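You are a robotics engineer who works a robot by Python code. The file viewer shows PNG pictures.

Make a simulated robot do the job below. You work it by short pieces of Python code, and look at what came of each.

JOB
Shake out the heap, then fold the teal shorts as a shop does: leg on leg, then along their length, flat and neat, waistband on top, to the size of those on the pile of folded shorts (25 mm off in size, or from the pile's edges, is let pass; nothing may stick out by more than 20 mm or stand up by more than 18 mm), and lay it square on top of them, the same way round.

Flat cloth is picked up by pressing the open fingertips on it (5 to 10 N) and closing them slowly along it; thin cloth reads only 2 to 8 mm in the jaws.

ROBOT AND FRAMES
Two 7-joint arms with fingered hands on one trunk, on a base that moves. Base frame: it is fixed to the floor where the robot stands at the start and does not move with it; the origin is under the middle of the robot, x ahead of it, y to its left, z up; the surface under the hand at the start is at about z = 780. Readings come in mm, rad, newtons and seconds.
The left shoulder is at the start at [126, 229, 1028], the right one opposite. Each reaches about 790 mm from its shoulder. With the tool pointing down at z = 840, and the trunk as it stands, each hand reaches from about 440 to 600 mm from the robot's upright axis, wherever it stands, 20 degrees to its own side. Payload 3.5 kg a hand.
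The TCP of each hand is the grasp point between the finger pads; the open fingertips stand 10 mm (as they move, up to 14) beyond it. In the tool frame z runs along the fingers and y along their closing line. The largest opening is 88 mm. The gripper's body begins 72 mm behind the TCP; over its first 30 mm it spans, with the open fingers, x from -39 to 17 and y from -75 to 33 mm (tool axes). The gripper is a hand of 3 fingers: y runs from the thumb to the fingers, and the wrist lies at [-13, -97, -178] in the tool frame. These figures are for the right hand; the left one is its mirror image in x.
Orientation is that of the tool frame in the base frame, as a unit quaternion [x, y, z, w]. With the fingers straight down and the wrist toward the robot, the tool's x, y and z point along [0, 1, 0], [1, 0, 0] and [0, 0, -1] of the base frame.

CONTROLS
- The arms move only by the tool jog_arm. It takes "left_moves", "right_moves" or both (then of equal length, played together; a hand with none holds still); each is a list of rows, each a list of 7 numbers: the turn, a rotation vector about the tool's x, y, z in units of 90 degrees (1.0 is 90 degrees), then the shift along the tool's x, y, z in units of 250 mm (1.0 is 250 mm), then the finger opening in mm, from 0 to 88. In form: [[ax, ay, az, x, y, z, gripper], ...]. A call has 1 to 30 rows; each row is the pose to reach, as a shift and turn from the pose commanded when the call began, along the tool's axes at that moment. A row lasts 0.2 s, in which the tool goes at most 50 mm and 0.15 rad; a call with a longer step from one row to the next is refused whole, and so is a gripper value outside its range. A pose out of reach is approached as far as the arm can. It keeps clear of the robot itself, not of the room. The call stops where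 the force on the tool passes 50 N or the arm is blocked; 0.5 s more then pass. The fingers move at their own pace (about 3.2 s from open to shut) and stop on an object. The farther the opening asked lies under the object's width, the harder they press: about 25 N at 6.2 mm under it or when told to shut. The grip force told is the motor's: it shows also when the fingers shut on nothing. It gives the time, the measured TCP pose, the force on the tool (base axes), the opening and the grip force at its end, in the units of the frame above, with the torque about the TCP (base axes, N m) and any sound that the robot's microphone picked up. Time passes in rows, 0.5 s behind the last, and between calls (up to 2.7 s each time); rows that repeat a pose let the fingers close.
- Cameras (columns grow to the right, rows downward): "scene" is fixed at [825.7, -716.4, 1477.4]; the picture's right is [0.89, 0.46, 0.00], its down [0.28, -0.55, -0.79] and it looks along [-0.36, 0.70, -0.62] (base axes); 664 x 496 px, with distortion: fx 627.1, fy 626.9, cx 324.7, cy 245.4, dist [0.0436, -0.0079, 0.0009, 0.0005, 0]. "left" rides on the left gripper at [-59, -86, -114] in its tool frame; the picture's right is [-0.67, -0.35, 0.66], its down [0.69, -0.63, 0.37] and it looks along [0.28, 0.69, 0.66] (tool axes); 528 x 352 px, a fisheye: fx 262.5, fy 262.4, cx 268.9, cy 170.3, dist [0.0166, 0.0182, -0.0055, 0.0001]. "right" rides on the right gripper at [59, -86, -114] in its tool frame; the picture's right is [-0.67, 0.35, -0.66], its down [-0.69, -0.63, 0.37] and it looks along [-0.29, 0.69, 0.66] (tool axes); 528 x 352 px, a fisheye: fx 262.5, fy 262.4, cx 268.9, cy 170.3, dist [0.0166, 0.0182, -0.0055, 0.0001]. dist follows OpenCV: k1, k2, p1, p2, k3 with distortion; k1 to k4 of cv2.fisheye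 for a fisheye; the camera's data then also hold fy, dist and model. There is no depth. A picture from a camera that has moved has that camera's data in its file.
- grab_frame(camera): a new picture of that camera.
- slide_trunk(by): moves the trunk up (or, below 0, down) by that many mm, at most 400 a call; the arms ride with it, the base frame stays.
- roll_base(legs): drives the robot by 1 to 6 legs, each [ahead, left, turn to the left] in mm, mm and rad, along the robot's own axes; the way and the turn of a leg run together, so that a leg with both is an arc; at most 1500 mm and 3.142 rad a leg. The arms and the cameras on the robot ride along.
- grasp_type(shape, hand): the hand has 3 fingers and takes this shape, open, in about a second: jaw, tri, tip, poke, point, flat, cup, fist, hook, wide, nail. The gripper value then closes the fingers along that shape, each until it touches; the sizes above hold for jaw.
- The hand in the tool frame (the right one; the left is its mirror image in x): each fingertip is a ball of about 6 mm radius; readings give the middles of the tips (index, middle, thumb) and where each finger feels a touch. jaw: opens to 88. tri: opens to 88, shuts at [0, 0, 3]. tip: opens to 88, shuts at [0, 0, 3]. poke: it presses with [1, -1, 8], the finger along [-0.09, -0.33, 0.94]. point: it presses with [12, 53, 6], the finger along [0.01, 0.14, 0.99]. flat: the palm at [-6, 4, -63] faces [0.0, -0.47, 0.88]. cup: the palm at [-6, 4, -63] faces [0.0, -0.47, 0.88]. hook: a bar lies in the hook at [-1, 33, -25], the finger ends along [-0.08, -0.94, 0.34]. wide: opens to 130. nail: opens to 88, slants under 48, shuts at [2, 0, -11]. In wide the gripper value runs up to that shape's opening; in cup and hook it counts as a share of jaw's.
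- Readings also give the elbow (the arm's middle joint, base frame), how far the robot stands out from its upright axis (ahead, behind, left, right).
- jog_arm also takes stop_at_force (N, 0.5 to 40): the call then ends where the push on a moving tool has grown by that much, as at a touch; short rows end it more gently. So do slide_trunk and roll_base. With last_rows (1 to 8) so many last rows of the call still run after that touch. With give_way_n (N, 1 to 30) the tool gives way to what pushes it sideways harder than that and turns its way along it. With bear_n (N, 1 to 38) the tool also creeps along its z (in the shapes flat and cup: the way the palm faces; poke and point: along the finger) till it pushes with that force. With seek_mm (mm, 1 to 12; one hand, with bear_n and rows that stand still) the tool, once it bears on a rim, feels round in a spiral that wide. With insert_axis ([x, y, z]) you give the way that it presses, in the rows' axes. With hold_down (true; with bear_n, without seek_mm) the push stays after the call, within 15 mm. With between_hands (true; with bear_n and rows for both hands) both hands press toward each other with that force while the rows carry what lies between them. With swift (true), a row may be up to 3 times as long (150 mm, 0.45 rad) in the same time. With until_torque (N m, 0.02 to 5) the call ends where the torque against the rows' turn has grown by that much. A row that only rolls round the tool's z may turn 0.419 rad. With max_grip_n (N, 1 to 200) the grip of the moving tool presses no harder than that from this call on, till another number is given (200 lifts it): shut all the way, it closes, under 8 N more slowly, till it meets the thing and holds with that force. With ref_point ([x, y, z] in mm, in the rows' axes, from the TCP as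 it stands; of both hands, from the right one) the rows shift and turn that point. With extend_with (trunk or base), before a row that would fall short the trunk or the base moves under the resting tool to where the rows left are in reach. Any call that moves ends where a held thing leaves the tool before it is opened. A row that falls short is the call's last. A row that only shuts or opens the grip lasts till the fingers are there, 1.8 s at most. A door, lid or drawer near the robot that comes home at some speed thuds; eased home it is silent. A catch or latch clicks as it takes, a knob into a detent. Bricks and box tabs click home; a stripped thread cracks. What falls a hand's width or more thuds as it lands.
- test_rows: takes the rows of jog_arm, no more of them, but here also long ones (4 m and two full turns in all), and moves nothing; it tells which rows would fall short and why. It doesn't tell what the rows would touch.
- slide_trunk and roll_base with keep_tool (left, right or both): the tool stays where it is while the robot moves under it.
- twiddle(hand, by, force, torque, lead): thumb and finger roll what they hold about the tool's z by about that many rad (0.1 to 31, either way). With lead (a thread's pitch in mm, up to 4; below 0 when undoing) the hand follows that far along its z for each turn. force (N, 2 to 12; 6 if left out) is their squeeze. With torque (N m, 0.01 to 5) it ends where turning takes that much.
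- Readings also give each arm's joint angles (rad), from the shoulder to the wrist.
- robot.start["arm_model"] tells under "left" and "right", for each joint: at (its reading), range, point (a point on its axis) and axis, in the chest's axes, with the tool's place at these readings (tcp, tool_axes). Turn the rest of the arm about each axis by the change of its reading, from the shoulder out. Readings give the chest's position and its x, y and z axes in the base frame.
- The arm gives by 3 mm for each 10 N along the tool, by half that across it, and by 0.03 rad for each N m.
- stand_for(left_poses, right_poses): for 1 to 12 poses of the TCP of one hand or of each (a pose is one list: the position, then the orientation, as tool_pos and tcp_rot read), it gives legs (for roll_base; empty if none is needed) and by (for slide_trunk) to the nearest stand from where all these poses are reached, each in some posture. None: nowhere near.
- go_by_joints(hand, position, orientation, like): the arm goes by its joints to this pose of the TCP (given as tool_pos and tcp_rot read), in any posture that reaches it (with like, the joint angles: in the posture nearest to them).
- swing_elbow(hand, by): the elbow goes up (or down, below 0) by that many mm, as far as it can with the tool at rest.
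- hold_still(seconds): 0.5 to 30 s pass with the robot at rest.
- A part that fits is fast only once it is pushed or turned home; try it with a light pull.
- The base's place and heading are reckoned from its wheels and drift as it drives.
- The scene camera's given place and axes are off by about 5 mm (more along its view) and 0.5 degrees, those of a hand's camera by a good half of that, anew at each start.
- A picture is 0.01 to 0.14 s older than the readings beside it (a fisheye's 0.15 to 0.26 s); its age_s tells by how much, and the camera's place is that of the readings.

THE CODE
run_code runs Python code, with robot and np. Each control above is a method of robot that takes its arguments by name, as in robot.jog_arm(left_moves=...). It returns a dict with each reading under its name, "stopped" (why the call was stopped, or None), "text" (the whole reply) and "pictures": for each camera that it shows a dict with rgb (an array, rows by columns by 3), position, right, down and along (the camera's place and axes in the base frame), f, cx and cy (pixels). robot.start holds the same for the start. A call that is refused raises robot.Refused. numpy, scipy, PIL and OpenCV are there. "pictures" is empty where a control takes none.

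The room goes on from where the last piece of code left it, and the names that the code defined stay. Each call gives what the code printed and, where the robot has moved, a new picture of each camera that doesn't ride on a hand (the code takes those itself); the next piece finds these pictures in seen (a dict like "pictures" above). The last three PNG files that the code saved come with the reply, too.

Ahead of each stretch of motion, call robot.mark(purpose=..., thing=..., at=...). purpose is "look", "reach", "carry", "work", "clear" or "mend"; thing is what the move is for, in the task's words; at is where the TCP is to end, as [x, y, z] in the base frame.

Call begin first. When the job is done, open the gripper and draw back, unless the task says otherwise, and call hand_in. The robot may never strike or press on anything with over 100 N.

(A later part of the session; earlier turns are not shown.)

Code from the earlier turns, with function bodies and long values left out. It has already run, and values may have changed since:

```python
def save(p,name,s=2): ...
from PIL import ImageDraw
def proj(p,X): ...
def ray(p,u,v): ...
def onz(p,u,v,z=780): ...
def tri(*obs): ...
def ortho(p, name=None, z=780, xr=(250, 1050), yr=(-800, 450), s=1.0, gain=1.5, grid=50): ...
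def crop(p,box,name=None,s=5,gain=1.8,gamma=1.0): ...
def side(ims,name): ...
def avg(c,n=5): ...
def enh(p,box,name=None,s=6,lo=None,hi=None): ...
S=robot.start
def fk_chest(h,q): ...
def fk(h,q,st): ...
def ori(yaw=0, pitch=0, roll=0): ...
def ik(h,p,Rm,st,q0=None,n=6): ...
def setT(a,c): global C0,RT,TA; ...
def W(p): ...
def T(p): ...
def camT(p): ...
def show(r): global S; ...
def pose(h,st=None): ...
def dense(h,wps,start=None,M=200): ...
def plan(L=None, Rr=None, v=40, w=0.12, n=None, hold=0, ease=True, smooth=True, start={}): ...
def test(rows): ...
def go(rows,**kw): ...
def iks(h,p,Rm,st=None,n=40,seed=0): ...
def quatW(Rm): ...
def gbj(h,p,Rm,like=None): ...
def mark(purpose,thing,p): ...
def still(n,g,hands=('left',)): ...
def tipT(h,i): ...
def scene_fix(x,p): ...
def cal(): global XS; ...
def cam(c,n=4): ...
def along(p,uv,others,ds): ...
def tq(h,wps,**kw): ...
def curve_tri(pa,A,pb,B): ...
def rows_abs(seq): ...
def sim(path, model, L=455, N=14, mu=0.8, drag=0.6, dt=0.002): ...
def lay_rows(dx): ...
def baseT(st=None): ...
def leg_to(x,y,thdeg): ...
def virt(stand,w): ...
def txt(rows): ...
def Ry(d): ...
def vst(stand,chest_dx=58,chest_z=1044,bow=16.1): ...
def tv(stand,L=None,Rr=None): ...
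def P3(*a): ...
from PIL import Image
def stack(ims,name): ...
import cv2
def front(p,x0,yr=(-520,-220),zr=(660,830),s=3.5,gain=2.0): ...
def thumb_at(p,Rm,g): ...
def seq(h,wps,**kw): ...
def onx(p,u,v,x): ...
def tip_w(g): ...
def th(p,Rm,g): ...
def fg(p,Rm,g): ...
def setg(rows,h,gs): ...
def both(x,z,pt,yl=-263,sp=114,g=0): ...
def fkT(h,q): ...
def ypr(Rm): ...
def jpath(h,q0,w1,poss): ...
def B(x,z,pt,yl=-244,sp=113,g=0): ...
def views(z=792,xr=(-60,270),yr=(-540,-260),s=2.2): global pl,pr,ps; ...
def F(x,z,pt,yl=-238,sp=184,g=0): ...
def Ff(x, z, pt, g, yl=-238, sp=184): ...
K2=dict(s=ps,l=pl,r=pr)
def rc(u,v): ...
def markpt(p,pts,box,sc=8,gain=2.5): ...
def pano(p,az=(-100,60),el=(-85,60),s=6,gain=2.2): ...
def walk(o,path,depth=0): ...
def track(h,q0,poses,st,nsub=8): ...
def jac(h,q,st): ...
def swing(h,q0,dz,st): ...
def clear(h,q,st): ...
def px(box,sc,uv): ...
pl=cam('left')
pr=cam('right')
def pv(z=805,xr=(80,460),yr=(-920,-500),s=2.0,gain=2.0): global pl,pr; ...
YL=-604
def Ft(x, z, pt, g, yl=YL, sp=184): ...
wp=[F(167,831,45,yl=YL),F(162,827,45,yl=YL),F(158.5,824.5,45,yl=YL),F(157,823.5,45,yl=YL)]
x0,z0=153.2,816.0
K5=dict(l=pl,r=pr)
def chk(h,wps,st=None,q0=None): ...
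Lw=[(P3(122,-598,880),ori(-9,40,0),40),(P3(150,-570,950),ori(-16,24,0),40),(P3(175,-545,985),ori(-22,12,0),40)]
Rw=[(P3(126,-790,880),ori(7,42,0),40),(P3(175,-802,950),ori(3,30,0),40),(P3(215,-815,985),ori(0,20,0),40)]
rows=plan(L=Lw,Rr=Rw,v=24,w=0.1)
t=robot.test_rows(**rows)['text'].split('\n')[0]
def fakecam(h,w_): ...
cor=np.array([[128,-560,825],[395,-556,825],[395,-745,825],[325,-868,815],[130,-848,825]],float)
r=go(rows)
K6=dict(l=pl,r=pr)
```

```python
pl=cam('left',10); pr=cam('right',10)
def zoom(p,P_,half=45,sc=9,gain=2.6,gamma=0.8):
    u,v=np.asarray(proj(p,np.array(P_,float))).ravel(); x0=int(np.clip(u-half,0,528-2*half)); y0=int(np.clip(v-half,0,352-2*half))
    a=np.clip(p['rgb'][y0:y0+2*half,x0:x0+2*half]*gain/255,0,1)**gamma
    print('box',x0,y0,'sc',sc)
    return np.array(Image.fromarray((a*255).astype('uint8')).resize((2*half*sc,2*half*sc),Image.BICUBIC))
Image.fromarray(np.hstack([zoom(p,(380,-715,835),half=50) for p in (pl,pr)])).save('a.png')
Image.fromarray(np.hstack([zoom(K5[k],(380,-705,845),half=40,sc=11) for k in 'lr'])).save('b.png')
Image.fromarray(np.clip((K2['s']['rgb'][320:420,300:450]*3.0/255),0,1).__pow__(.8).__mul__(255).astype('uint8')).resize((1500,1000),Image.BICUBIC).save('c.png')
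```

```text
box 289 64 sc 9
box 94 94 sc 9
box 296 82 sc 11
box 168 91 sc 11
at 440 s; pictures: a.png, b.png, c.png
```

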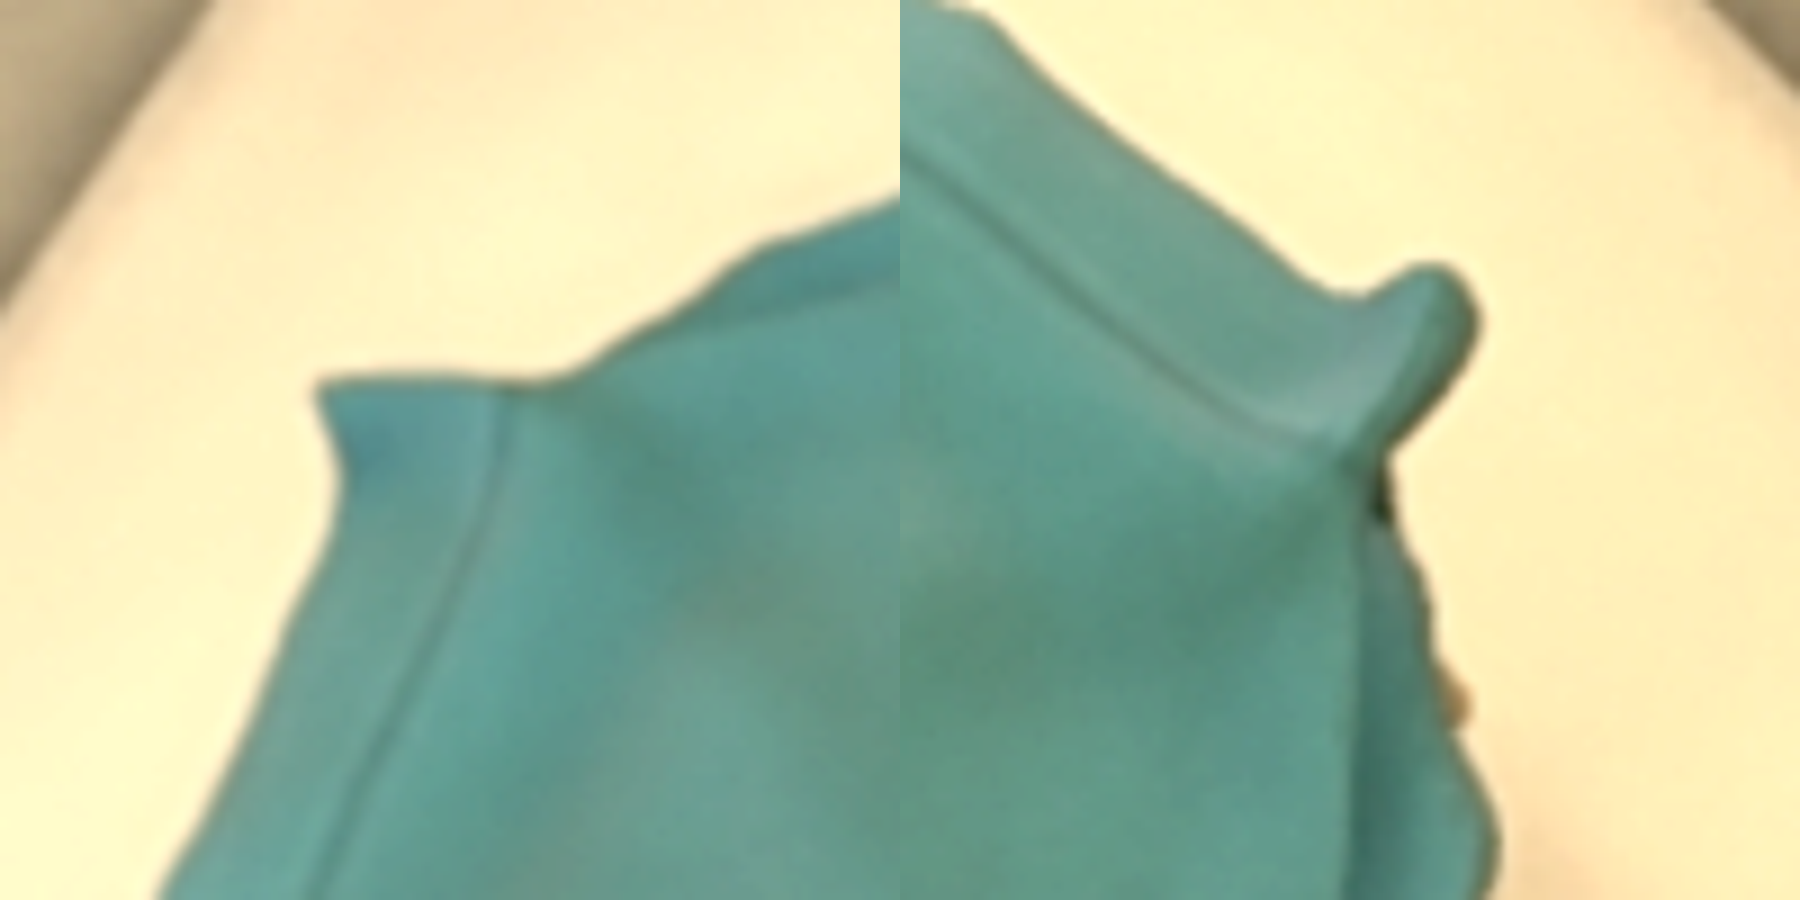

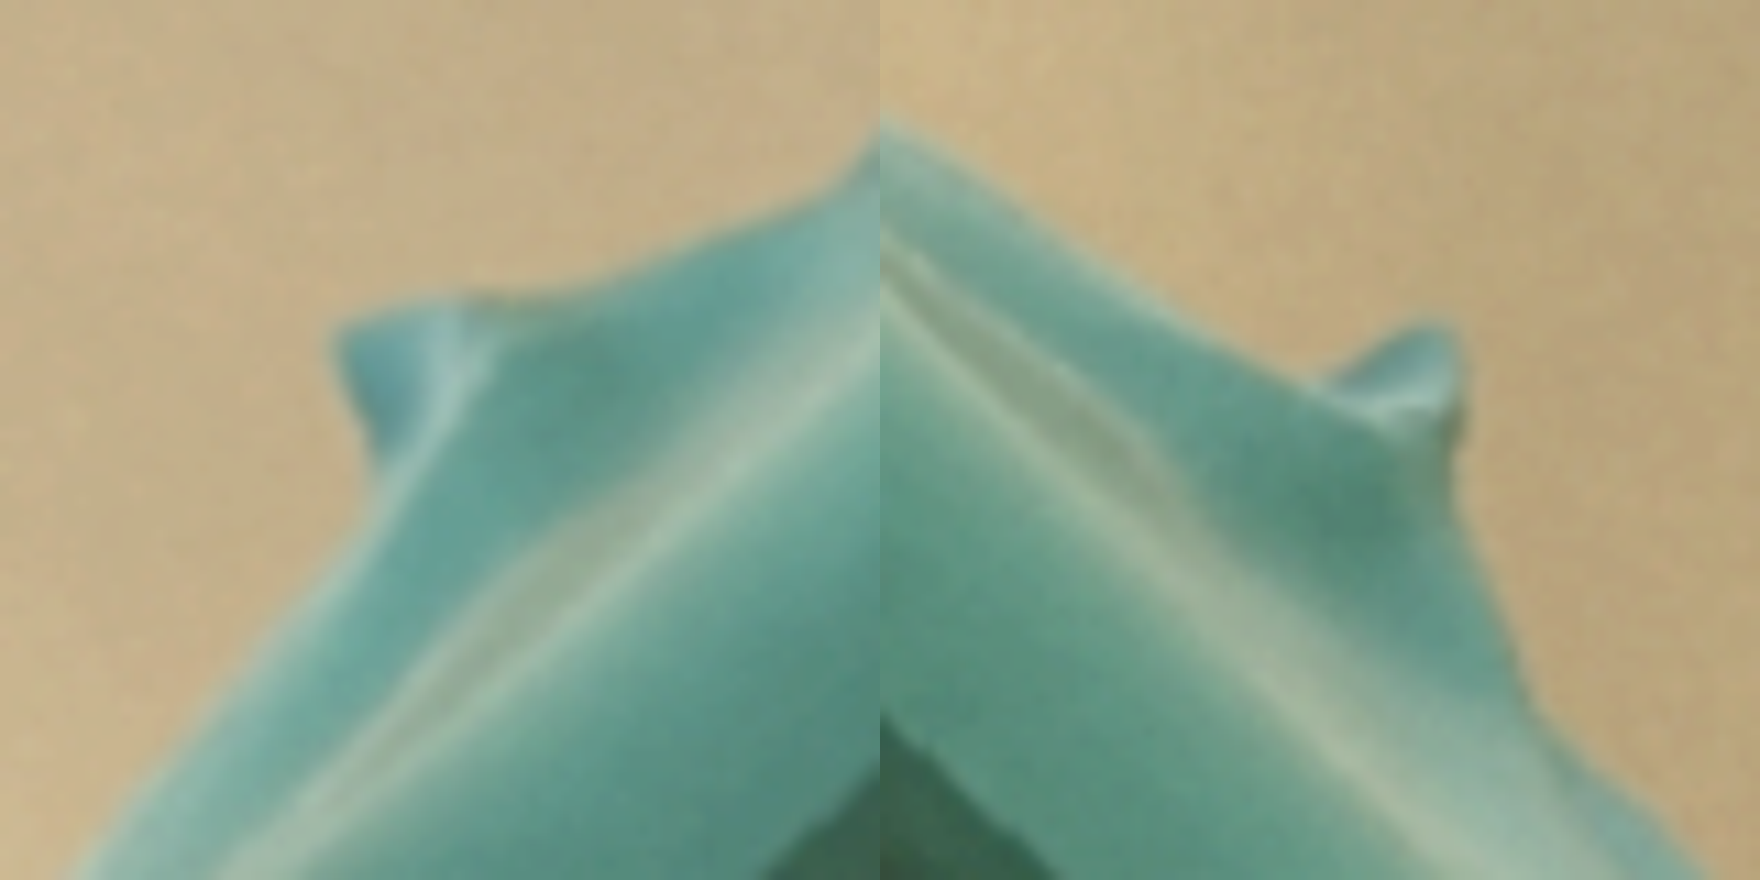

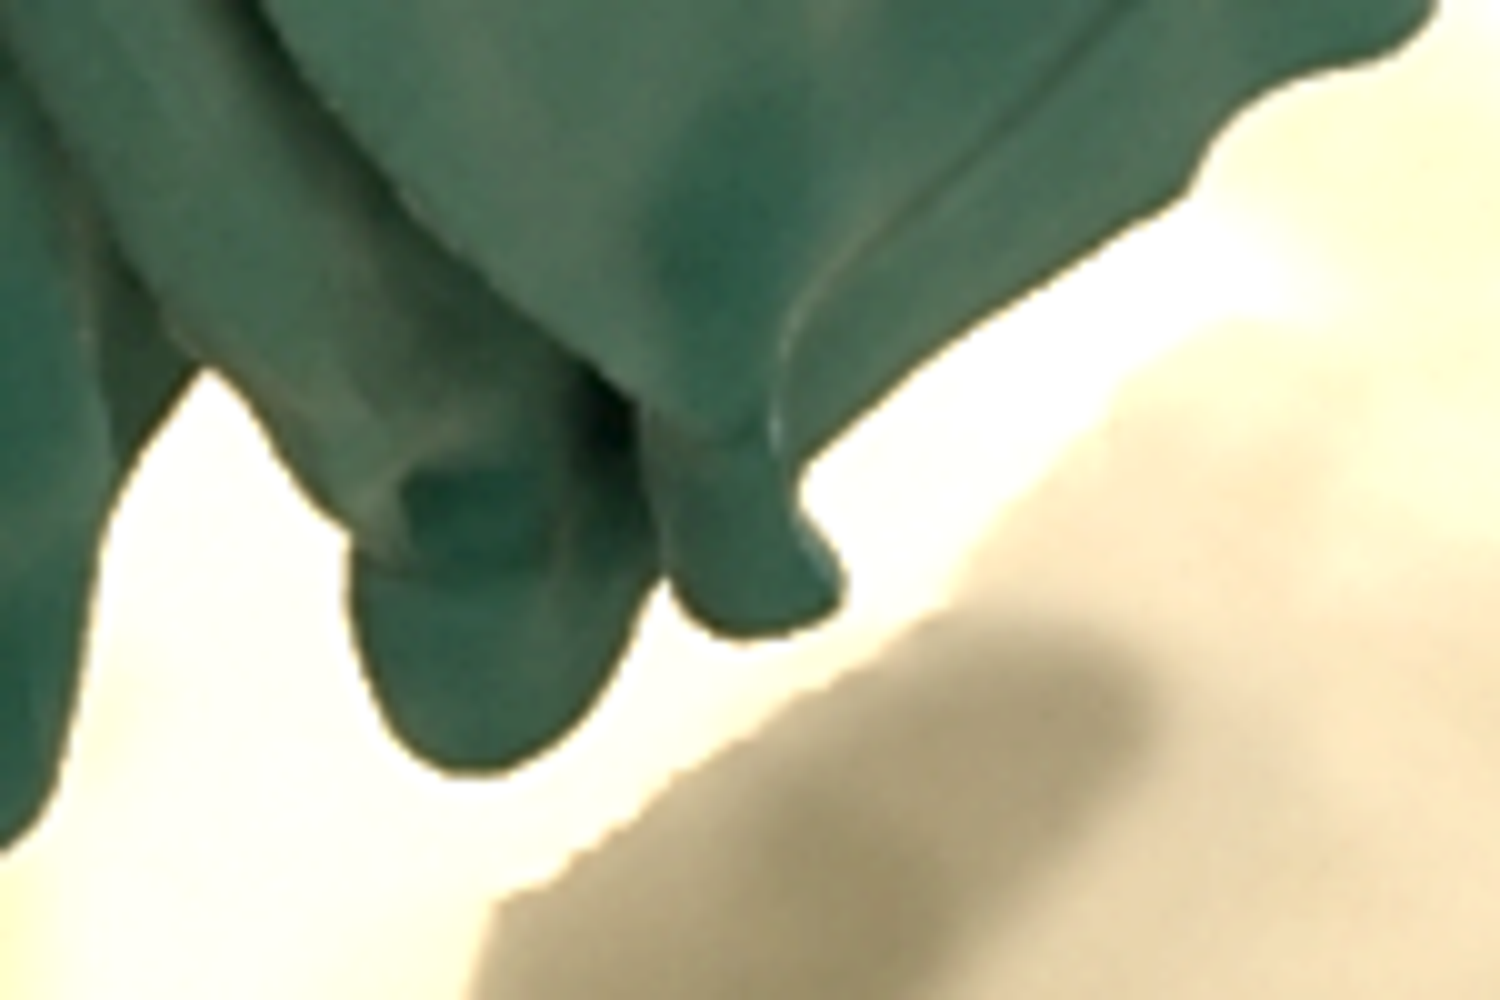

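```python
def parts(h,w_):
    p,Rm,g=w_; sx=-1 if h=='left' else 1
    return dict(cam=(p+Rm@[59*sx,-86,-114]).round().tolist(),wrist=(p+Rm@[-13*sx,-97,-178]).round().tolist(),thumb=(p+Rm@[0,-g/2-6,3]).round().tolist(),fing=(p+Rm@[-2*sx,g/2+6,3]).round().tolist())
for yaw,pt in ((55,35),(65,25)):
    Rw=[(P3(320,-810,940),ori(yaw*.5,pt*.8,0),40),(P3(352,-795,868),ori(yaw,pt,0),40),(P3(362,-755,833),ori(yaw,pt,0),40),(P3(385,-755,850),ori(yaw,pt,0),0)]
    print(yaw,pt,parts('right',Rw[1]),parts('right',Rw[2]))
    for stand in [(-360,-562,0),(-335,-562,0),(-310,-562,0)]:
        print(stand,tv(stand,None,Rw)[:140]); chk('right',Rw,vst(stand))
```

```text
55 35 {'cam': [226.0, -872.0, 912.0], 'wrist': [259.0, -951.0, 958.0], 'thumb': [341.0, -811.0, 851.0], 'fing': [367.0, -777.0, 880.0]} {'cam': [236.0, -832.0, 877.0], 'wrist': [269.0, -911.0, 923.0], 'thumb': [351.0, -771.0, 816.0], 'fing': [377.0, -737.0, 845.0]}
(-360, -562, 0) every row is in reach
right j4 [1.67, 1.07, 1.02, 0.85] table [20.0, 32.0, 21.0, 51.0] ('wall', [49.0, 29.0, 69.0, 69.0]) err 0 q [ 1.19  0.43  0.25  0.85  1.7  -1.44 -0.75]
(-335, -562, 0) every row is in reach
right j4 [1.78, 1.24, 1.2, 1.06] table [5.0, 11.0, -2.0, 22.0] ('wall', [45.0, 29.0, 69.0, 69.0]) err 0 q [ 1.08  0.41  0.26  1.06  1.7  -1.48 -0.63]
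(-310, -562, 0) every row is in reach
right j4 [1.89, 1.38, 1.35, 1.23] table [-9.0, -7.0, -21.0, 0.0] ('wall', [42.0, 29.0, 69.0, 69.0]) err 0 q [ 0.99  0.4   0.28  1.23  1.69 -1.52 -0.54]
65 25 {'cam': [245.0, -884.0, 935.0], 'wrist': [295.0, -948.0, 988.0], 'thumb': [343.0, -815.0, 854.0], 'fing': [364.0, -773.0, 876.0]} {'cam': [255.0, -844.0, 900.0], 'wrist': [305.0, -908.0, 953.0], 'thumb': [353.0, -775.0, 819.0], 'fing': [374.0, -733.0, 841.0]}
(-360, -562, 0) every row is in reach
right j4 [1.55, 0.8, 0.74, 0.4] table [38.0, 82.0, 73.0, 131.0] ('wall', [53.0, 32.0, 72.0, 72.0]) err 0 q [ 1.46  0.48  0.24  0.4   1.67 -1.64 -0.88]
(-335, -562, 0) every row is in reach
right j4 [1.67, 1.02, 0.98, 0.8] table [24.0, 52.0, 39.0, 74.0] ('wall', [48.0, 32.0, 72.0, 72.0]) err 0 q [ 1.27  0.45  0.26  0.8   1.71 -1.74 -0.65]
(-310, -562, 0) every row is in reach
right j4 [1.79, 1.2, 1.17, 1.02] table [12.0, 29.0, 15.0, 42.0] ('wall', [43.0, 32.0, 72.0, 72.0]) err 0 q [ 1.15  0.42  0.27  1.02  1.73 -1.81 -0.52]
at 440 s; pictures: scene
```

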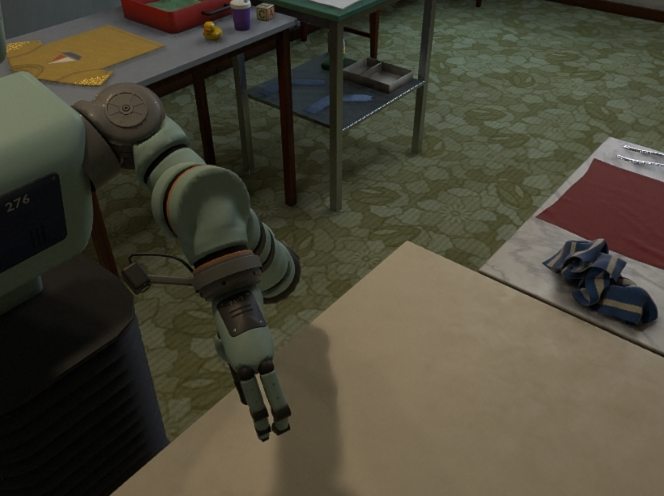

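```python
mark('mend','teal shorts: waistband corner that stands up',P3(362,-755,833))
r=robot.roll_base(legs=[leg_to(-343,-560,0)]); show(r); print(baseT(), r['stands out'])
Rw=[(P3(330,-803,945),ori(30,22,0),44),(P3(350,-794,872),ori(62,25,0),44)]
chk('right',Rw); print(parts('right',Rw[-1]))
rows=plan(Rr=Rw,v=18,w=0.11)
t=robot.test_rows(**rows)['text'].split('\n')[0]; print(len(rows['right_moves']),t)
assert 'short' not in t
r=go(rows); print(r['stands out'])
pl=cam('left',6); pr=cam('right',8)
K7=dict(l=pl,r=pr)
Image.fromarray(np.clip(np.hstack([pl['rgb'],pr['rgb']])*2.0,0,255).astype('uint8')).resize((1848,616),Image.BICUBIC).save('b.png')
Image.fromarray(zoom(pr,(375,-730,830),half=75,sc=7)).save('a.png')
```

```text
t 441.7 stopped None base [81.8, -330.4, -0.211] trunk [-129.0, 325.0] chest [-288. -558. 1044.] [ 0.94 -0.2  -0.28]
left [ 242.9 -542.5  986. ] F [0.3, -0.8, 0.9] open 40.7 grip 0.1 q [ 1.32  0.26 -0.28  1.86  1.26 -2.32  1.31] elb [  41. -326.  912.]
right [ 283.8 -812.8  985.9] F [1.2, 0.6, -0.7] open 40.3 grip 0.2 q [ 1.06  0.52  0.12  1.97  1.11 -2.2   1.06] elb [  -0. -896.  876.]
(array([-344.31717235, -555.92615052]), np.float64(0.00018483949131387067)) [670.0, 260.0, 300.0, 400.0]
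right j4 [1.62, 1.02] table [29.0, 55.0] ('wall', [57.0, 36.0]) err 0 q [ 1.15  0.54  0.25  1.02  1.81 -1.81 -0.48]
{'cam': [239.0, -878.0, 939.0], 'wrist': [285.0, -944.0, 992.0], 'thumb': [339.0, -815.0, 857.0], 'fing': [364.0, -771.0, 881.0]}
12 every row is in reach
t 444.5 stopped None base [81.6, -330.3, -0.211] trunk [-129.0, 325.0] chest [-287. -558. 1044.] [ 0.94 -0.2  -0.28]
left [ 243.6 -542.7  985.3] F [-0.5, -0.2, 0.8] open 40.7 grip 0.1 q [ 1.32  0.26 -0.28  1.86  1.26 -2.32  1.3 ] elb [  41. -326.  912.]
right [ 351.  -793.8  871.6] F [2.4, -1.2, 3.5] open 42.8 grip 0.0 q [ 1.15  0.52  0.27  1.05  1.81 -1.84 -0.46] elb [  15. -893.  899.]
[730.0, 260.0, 300.0, 440.0]
box 147 116 sc 7
at 444 s; pictures: scene, b.png, a.png
```

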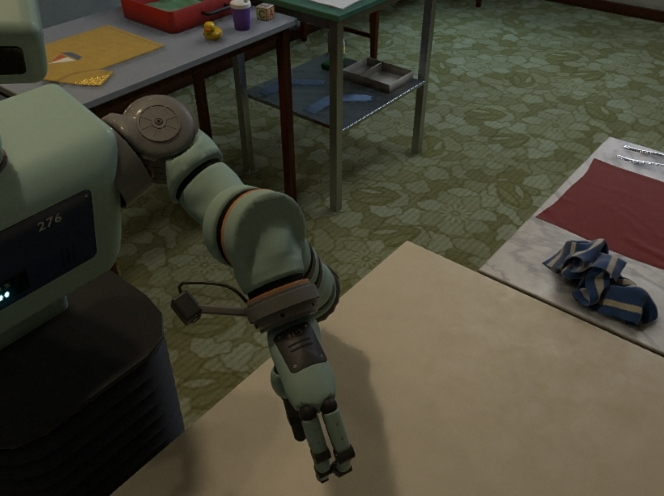

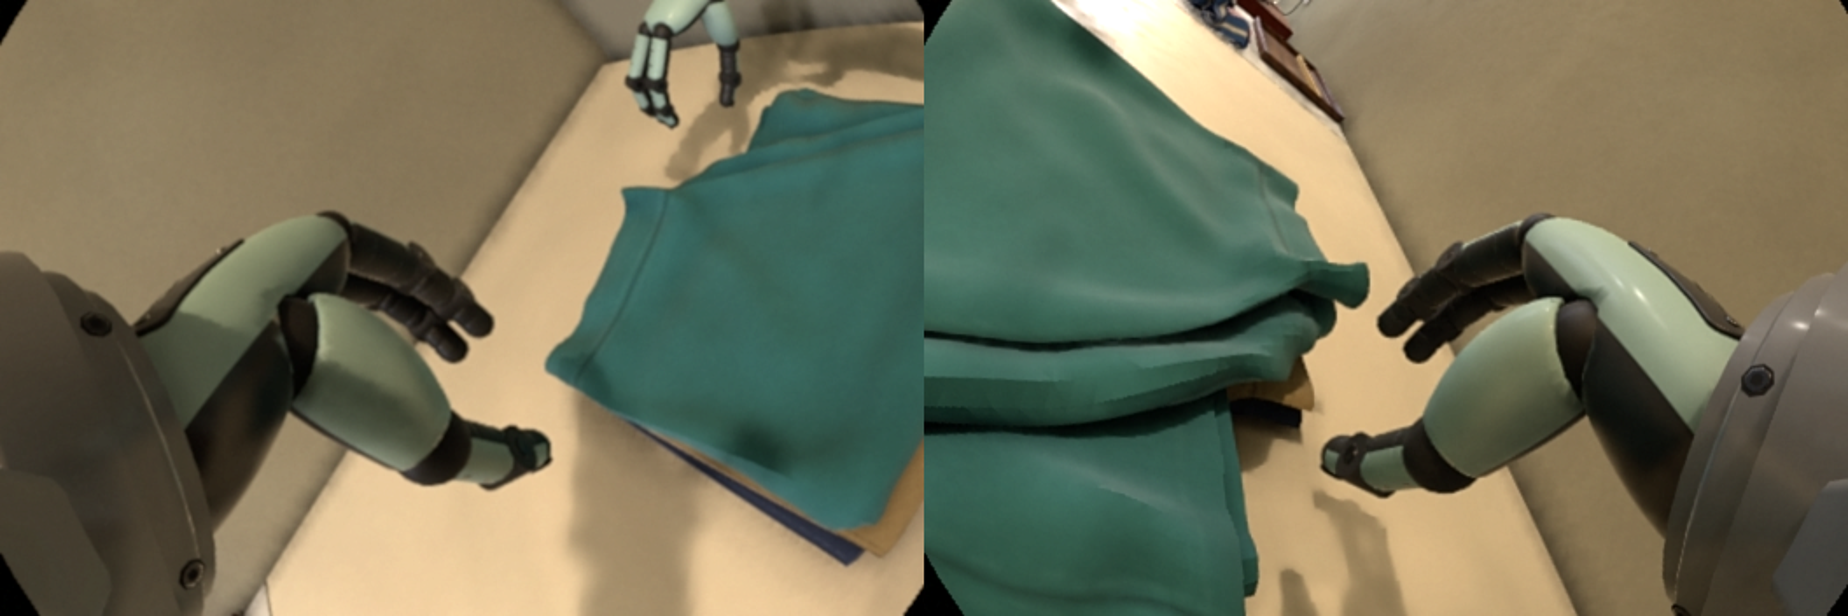

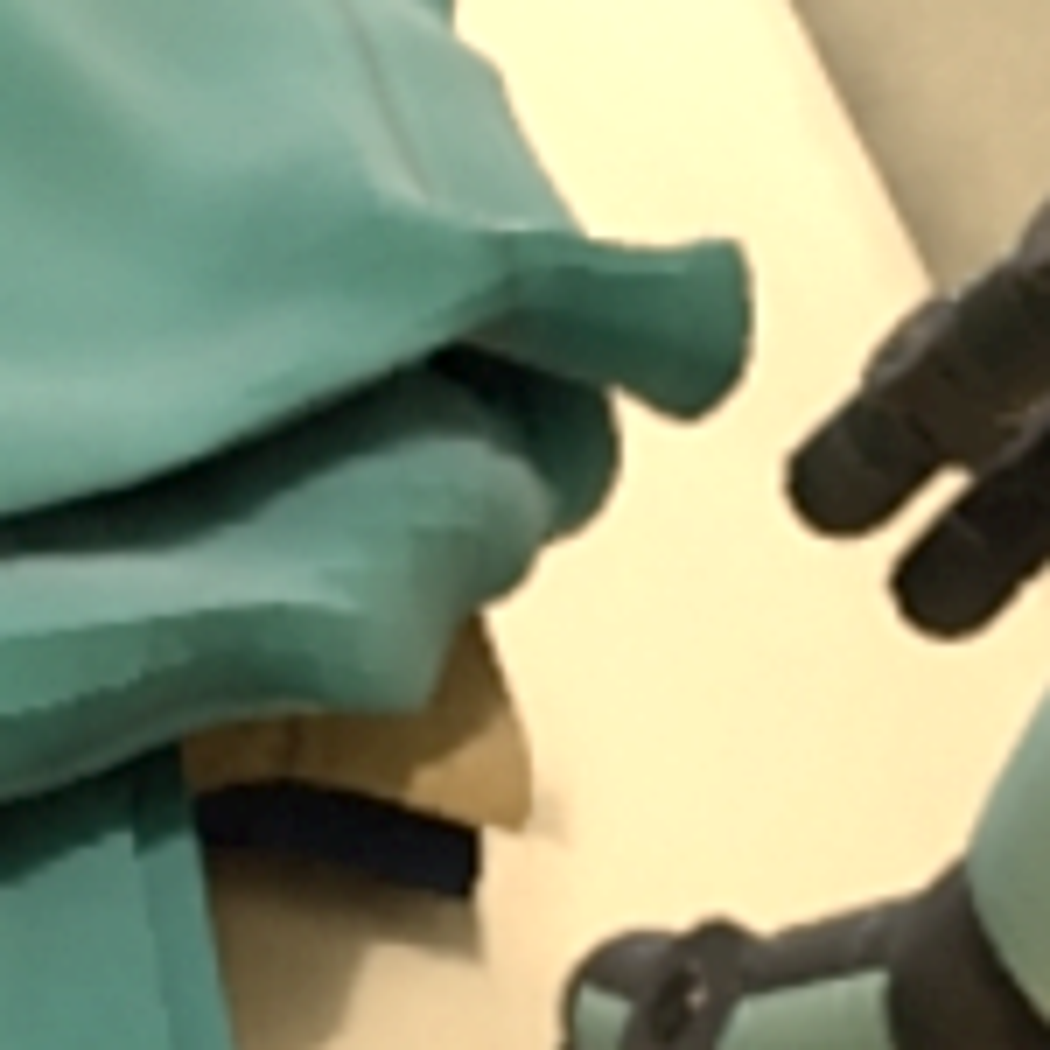

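```python
def look(p,P_,fov=40,n=900,gain=2.6,gamma=.8,marks=None):
    o=np.array(p['position']); d=np.array(P_,float)-o; d/=np.linalg.norm(d); rt=np.cross(d,[0,0,1.]); rt/=np.linalg.norm(rt); dn=np.cross(d,rt)
    f=n/2/np.tan(np.radians(fov/2)); U,V=np.meshgrid(np.arange(n)-n/2,np.arange(n)-n/2)
    D=d+U[...,None]/f*rt+V[...,None]/f*dn
    uv=np.asarray(proj(p,o+300*D)).astype('float32')
    im=cv2.remap(p['rgb'].astype('float32'),uv[...,0],uv[...,1],cv2.INTER_CUBIC)
    I=Image.fromarray((np.clip(im*gain/255,0,1)**gamma*255).astype('uint8')); Dr=ImageDraw.Draw(I,'RGBA')
    for k in range(0,n,100): Dr.text((k+2,2),str(k),fill=(255,0,0,255)); Dr.text((2,k),str(k),fill=(255,0,0,255)); Dr.line([(k,0),(k,8)],fill=(255,0,0,255)); Dr.line([(0,k),(8,k)],fill=(255,0,0,255))
    V_=dict(o=o,d=d,rt=rt,dn=dn,f=f,n=n)
    for q in (marks or []):
        u,v=vproj(V_,q); Dr.ellipse([u-4,v-4,u+4,v+4],outline=(255,0,0,255))
    return I,V_
def vproj(V_,q):
    e=np.array(q,float)-V_['o']; return V_['n']/2+V_['f']*(e@V_['rt'])/(e@V_['d']),V_['n']/2+V_['f']*(e@V_['dn'])/(e@V_['d'])
def vray(V_,u,v):
    d=V_['d']+(u-V_['n']/2)/V_['f']*V_['rt']+(v-V_['n']/2)/V_['f']*V_['dn']; return V_['o'],d/np.linalg.norm(d)
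def vtri(*obs):
    A=np.zeros((3,3)); b=np.zeros(3); rs=[vray(*o) for o in obs]
    for o,d in rs: M=np.eye(3)-np.outer(d,d); A+=M; b+=M@o
    x=np.linalg.solve(A,b); return x.round(1),np.round([np.linalg.norm(np.cross(x-o,d)) for o,d in rs],1)
def vz(V_,u,v,z):
    o,d=vray(V_,u,v); return (o+d*(z-o[2])/d[2]).round(1)
C=(372,-730,830)
I1,V1=look(K7['r'],C,fov=40); I2,V2=look(K6['r'],C,fov=26); I3,V3=look(K7['l'],C,fov=24)
Image.fromarray(np.hstack([np.array(I1),np.array(I2)])).save('a.png'); I3.save('b.png')
Image.fromarray(np.hstack([np.array(ortho(p,None,z=803,xr=(100,460),yr=(-900,-520),s=1.6,gain=2.0)) for p in (K6['l'],K7['l'],K7['r'])])).save('c.png')
```

```text
at 444 s; pictures: a.png, b.png, c.png
```

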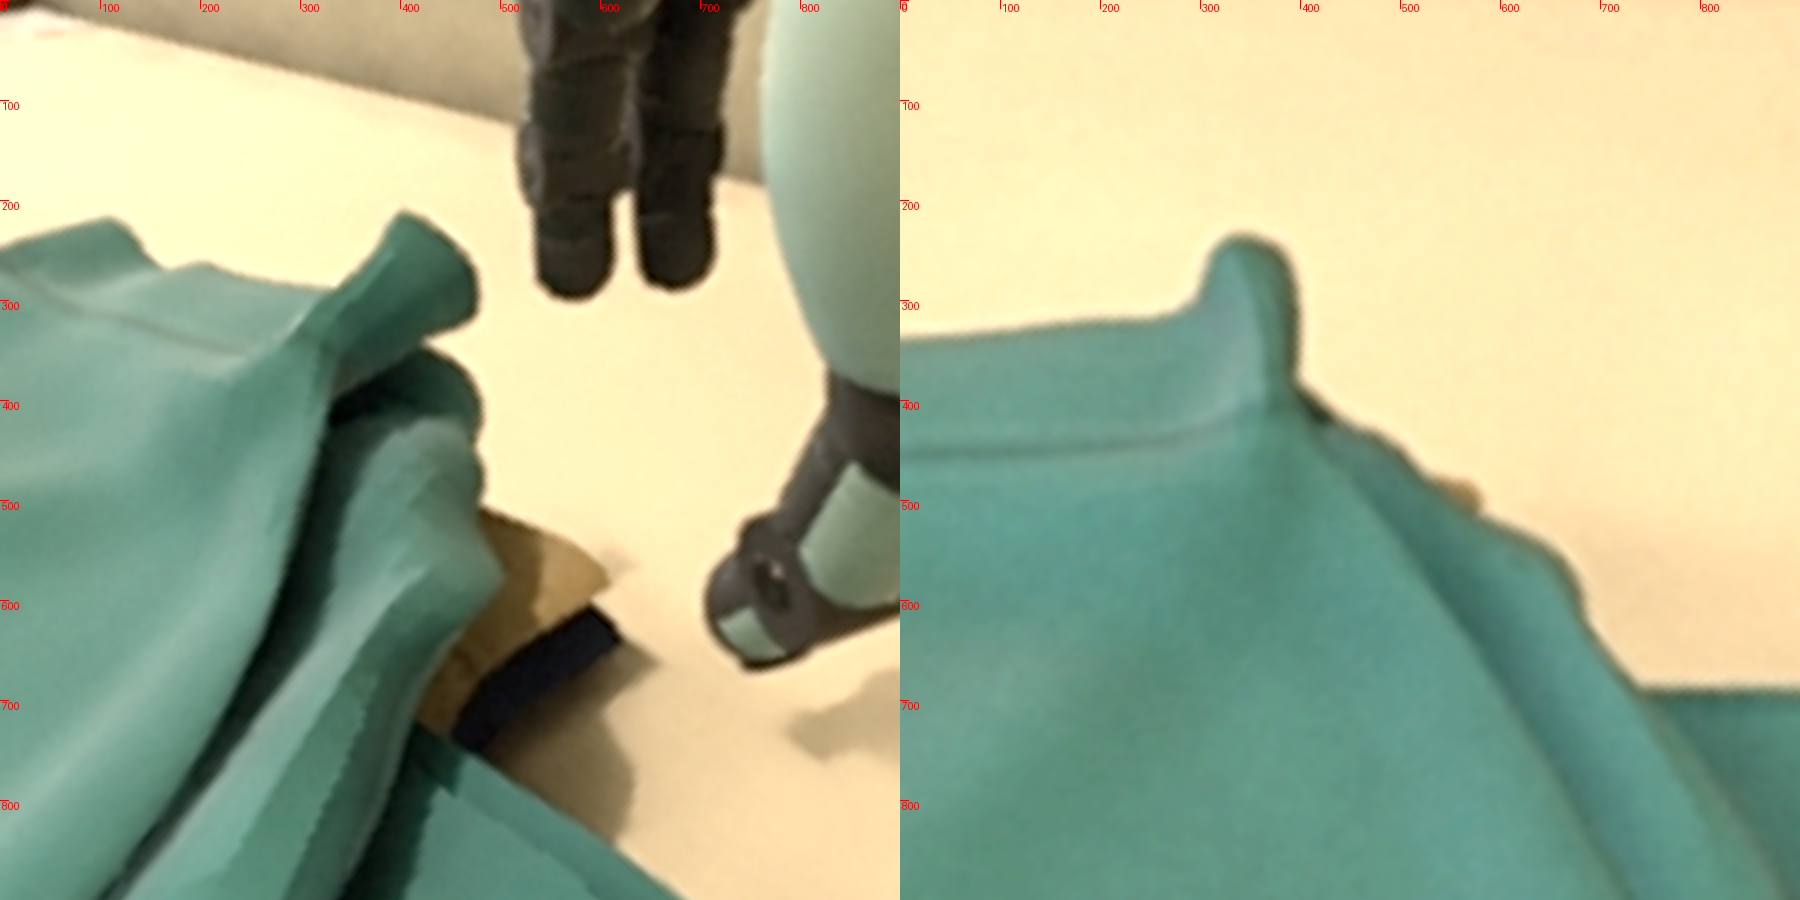

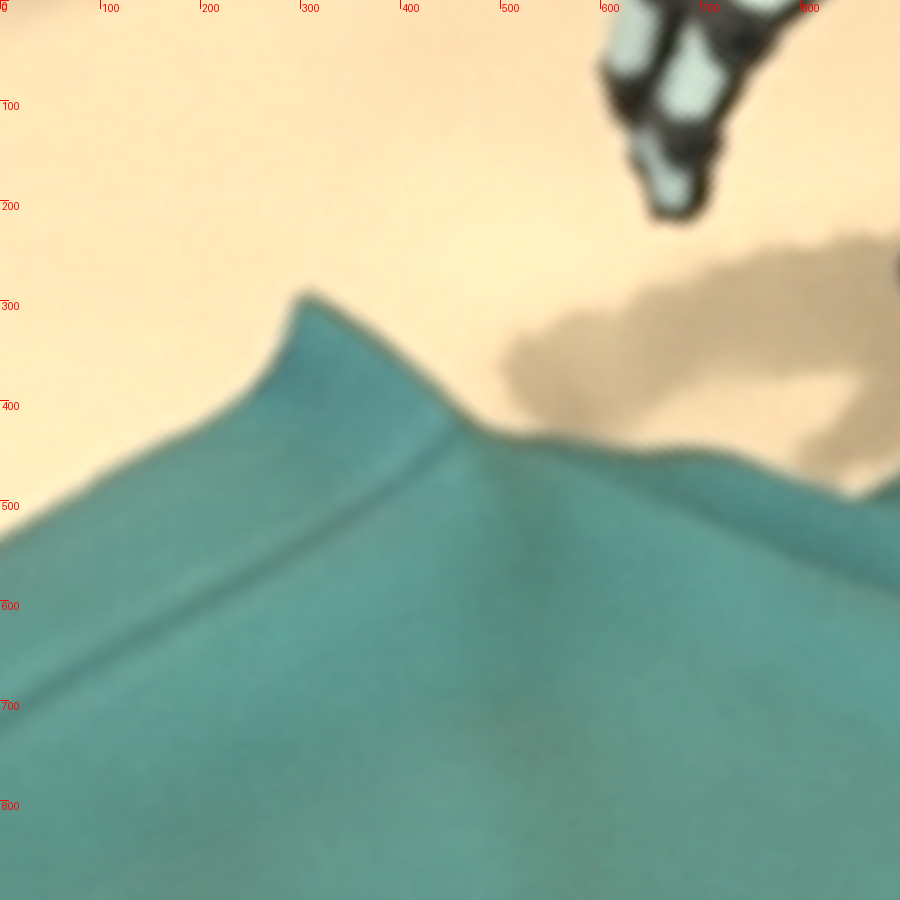

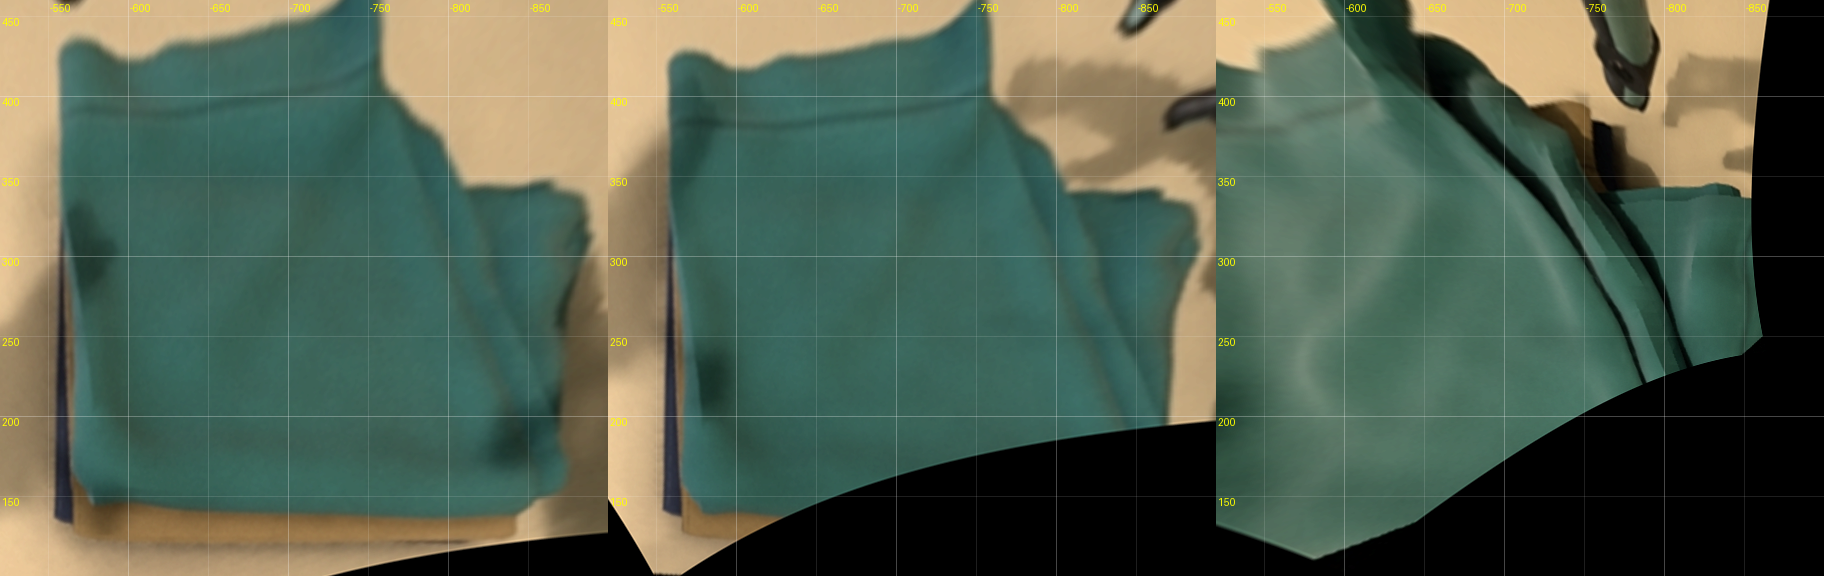

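```python
V2c=dict(V2); V2c['o']=V2['o']+np.array([1.5,2,0])
print('upper tip',vtri((V1,405,212),(V3,305,293),(V2c,335,235)))
print('upper seam top',vtri((V1,300,322),(V3,465,420),(V2c,355,410)))
print('lower side corner',vtri((V1,500,578),(V2c,660,560)),vtri((V1,490,560),(V2c,650,548),(V3,720,452)))
print('bump2',vtri((V1,470,440),(V2c,490,440)))
print('bump3',vtri((V1,470,380),(V2c,415,395)))
print('tan corner',vtri((V1,603,580),(V2c,578,490)))
for nm,uv in (('side corner',(500,578)),('b2',(470,440)),('b3',(470,380)),('side edge',(440,650)),('side edge2',(390,780))):
    print(nm,[vz(V1,*uv,z).tolist() for z in (840,830,820,810)])
```

```text
upper tip (array([ 382.5, -706.6,  868.6]), array([1.6, 0.2, 1.6]))
upper seam top (array([ 349.4, -716. ,  857.7]), array([1. , 1.2, 1.7]))
lower side corner (array([ 348.4, -767.4,  830.7]), array([1.1, 1.1])) (array([ 343.4, -767.3,  835.2]), array([3.1, 2.1, 3.9]))
bump2 (array([ 371.9, -735.6,  834.4]), array([0., 0.]))
bump3 (array([ 384.6, -720.4,  835.5]), array([1.4, 1.4]))
tan corner (array([ 392.3, -752. ,  804.3]), array([1., 1.]))
side corner [[340.5, -776.2, 840.0], [350.6, -765.8, 830.0], [360.7, -755.5, 820.0], [370.8, -745.1, 810.0]]
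b2 [[364.8, -743.3, 840.0], [377.3, -729.6, 830.0], [389.9, -715.9, 820.0], [402.5, -702.2, 810.0]]
b3 [[380.6, -725.9, 840.0], [394.8, -710.4, 830.0], [408.9, -695.0, 820.0], [423.1, -679.6, 810.0]]
side edge [[323.5, -782.8, 840.0], [331.9, -773.1, 830.0], [340.3, -763.4, 820.0], [348.7, -753.7, 810.0]]
side edge2 [[304.0, -796.7, 840.0], [310.4, -788.4, 830.0], [316.8, -780.1, 820.0], [323.3, -771.9, 810.0]]
at 444 s; pictures: none, as the robot has not moved
```

```python
sh=T(fk('right',S['right_joint angles'],S)[2][1]); print(sh)
res=[]
for yaw in range(40,111,10):
  for pt in range(0,51,5):
    for roll in range(-50,31,10):
      Rm=ori(yaw,pt,roll)
      for tx in (350,365,380,395,410,425):
        for ty in (-800,-785,-770):
          for tz in (825,835,845):
            p=np.array([tx,ty,tz],float); w_=p+Rm@[-13,-97,-178]; c=p+Rm@[59,-86,-114]
            if w_[1]<-948 or np.linalg.norm(w_-sh)>572 or w_[2]<915 or c[2]<858: continue
            res.append((c[0]-0.8*c[2],yaw,pt,roll,p,c.round(),w_.round()))
res.sort(key=lambda a:-a[0])
for a in res[:12]: print(a[1:])
```

```text
[-231.50399683 -793.74813907 1039.75688798]
(110, 0, -50, array([ 410., -770.,  835.]), array([ 322., -894.,  863.]), array([ 323., -905.,  959.]))
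(100, 10, -50, array([ 410., -770.,  845.]), array([ 317., -892.,  862.]), array([ 321., -914.,  957.]))
(100, 0, -50, array([ 425., -800.,  835.]), array([ 317., -906.,  863.]), array([ 316., -918.,  959.]))
(100, 0, -50, array([ 425., -785.,  835.]), array([ 317., -891.,  863.]), array([ 316., -903.,  959.]))
(100, 0, -50, array([ 425., -770.,  835.]), array([ 317., -876.,  863.]), array([ 316., -888.,  959.]))
(110, 0, -50, array([ 410., -770.,  845.]), array([ 322., -894.,  873.]), array([ 323., -905.,  969.]))
(90, 10, -50, array([ 425., -800.,  845.]), array([ 313., -904.,  862.]), array([ 312., -926.,  957.]))
(90, 10, -50, array([ 425., -785.,  845.]), array([ 313., -889.,  862.]), array([ 312., -911.,  957.]))
(90, 10, -50, array([ 425., -770.,  845.]), array([ 313., -874.,  862.]), array([ 312., -896.,  957.]))
(110, 5, -50, array([ 395., -770.,  845.]), array([ 316., -901.,  868.]), array([ 320., -917.,  964.]))
(110, 10, -50, array([ 380., -770.,  845.]), array([ 310., -907.,  862.]), array([ 317., -927.,  957.]))
(100, 0, -50, array([ 425., -800.,  845.]), array([ 317., -906.,  873.]), array([ 316., -918.,  969.]))
at 444 s; pictures: none, as the robot has not moved
```

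```python
for yaw,pt,roll,p in ((95,3,-42,(405,-788,848)),(85,8,-40,(405,-790,848)),(105,0,-45,(400,-785,848))):
    w_=(P3(*p),ori(yaw,pt,roll),30)
    Rw=[(P3(378,-792,864),ori((yaw+62)/2,(pt+25)/2,roll/2),36),w_]
    print(parts('right',w_)); chk('right',Rw); print(seq('right',Rw)[:160], np.round(proj(fakecam('right',w_),np.array([[372,-730,825.],[340,-770,810],[383,-707,868]]))).tolist())
```

```text
{'cam': [296.0, -890.0, 890.0], 'wrist': [309.0, -903.0, 985.0], 'thumb': [410.0, -808.0, 845.0], 'fing': [406.0, -767.0, 848.0]}
right j4 [0.88, 0.91] table [81.0, 66.0] ('wall', [62.0, 77.0]) err 0 q [ 1.23  0.46  0.22  0.91  1.55 -1.69 -1.44]
every row is in reach [[255.0, 121.0], [201.0, 95.0], [319.0, 130.0]]
{'cam': [287.0, -881.0, 887.0], 'wrist': [300.0, -902.0, 981.0], 'thumb': [407.0, -811.0, 843.0], 'fing': [408.0, -769.0, 849.0]}
right j4 [0.95, 0.98] table [69.0, 54.0] ('wall', [61.0, 78.0]) err 0 q [ 1.19  0.45  0.23  0.98  1.51 -1.63 -1.32]
every row is in reach [[246.0, 115.0], [188.0, 99.0], [311.0, 116.0]]
{'cam': [304.0, -900.0, 887.0], 'wrist': [312.0, -909.0, 983.0], 'thumb': [407.0, -805.0, 846.0], 'fing': [398.0, -764.0, 847.0]}
right j4 [0.82, 0.86] table [91.0, 71.0] ('wall', [61.0, 71.0]) err 0 q [ 1.25  0.47  0.24  0.86  1.63 -1.78 -1.57]
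every row is in reach [[260.0, 136.0], [214.0, 101.0], [320.0, 151.0]]
at 444 s; pictures: scene
```

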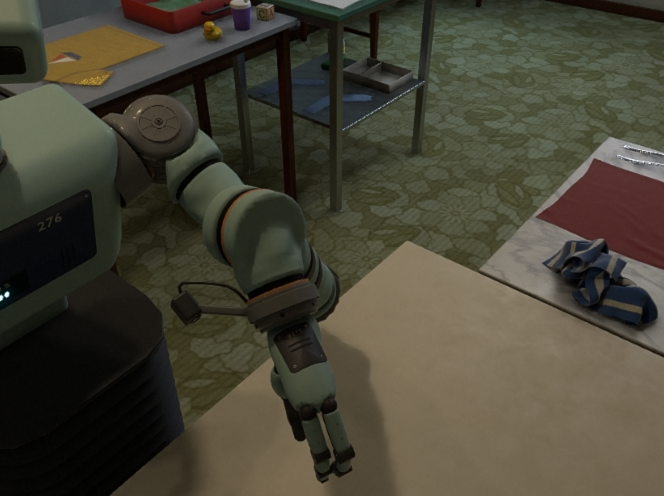

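```python
Rw=[(P3(382,-792,858),ori(78,14,-21),36),(P3(412,-791,834),ori(95,3,-42),30)]
chk('right',Rw); rows=plan(Rr=Rw,v=16,w=0.11)
t=robot.test_rows(**rows)['text'].split('\n')[0]; print(len(rows['right_moves']),t)
assert 'short' not in t
mark('look','teal shorts: waistband corner that stands up',Rw[-1][0])
r=go(rows); print(r['stands out'])
pl=cam('left',4); pr=cam('right',10)
K8=dict(l=pl,r=pr)
Image.fromarray(np.clip(np.hstack([pl['rgb'],pr['rgb']])*2.0,0,255).astype('uint8')).resize((1848,616),Image.BICUBIC).save('b.png')
I4,V4=look(pr,C,fov=42,gain=3.0,gamma=.7); I4.save('a.png')
I5,V5=look(pr,(280,-740,825),fov=100,n=1200,gain=2.4); I5.save('c.png')
```

```text
right j4 [0.85, 0.81] table [82.0, 72.0] ('wall', [63.0, 74.0]) err 0 q [ 1.26  0.47  0.22  0.81  1.54 -1.65 -1.52]
11 every row is in reach
t 447.7 stopped None base [81.6, -330.3, -0.211] trunk [-129.0, 325.0] chest [-287. -558. 1044.] [ 0.94 -0.2  -0.28]
left [ 243.6 -542.6  985.2] F [-0.1, -0.3, 0.6] open 40.7 grip 0.1 q [ 1.32  0.26 -0.28  1.86  1.26 -2.32  1.3 ] elb [  41. -326.  912.]
right [ 411.1 -790.5  834.7] F [4.3, -2.1, 4.7] open 31.3 grip 0.1 q [ 1.24  0.47  0.21  0.87  1.56 -1.66 -1.48] elb [  32. -868.  914.]
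[770.0, 260.0, 300.0, 400.0]
at 448 s; pictures: scene, b.png, a.png, c.png
```

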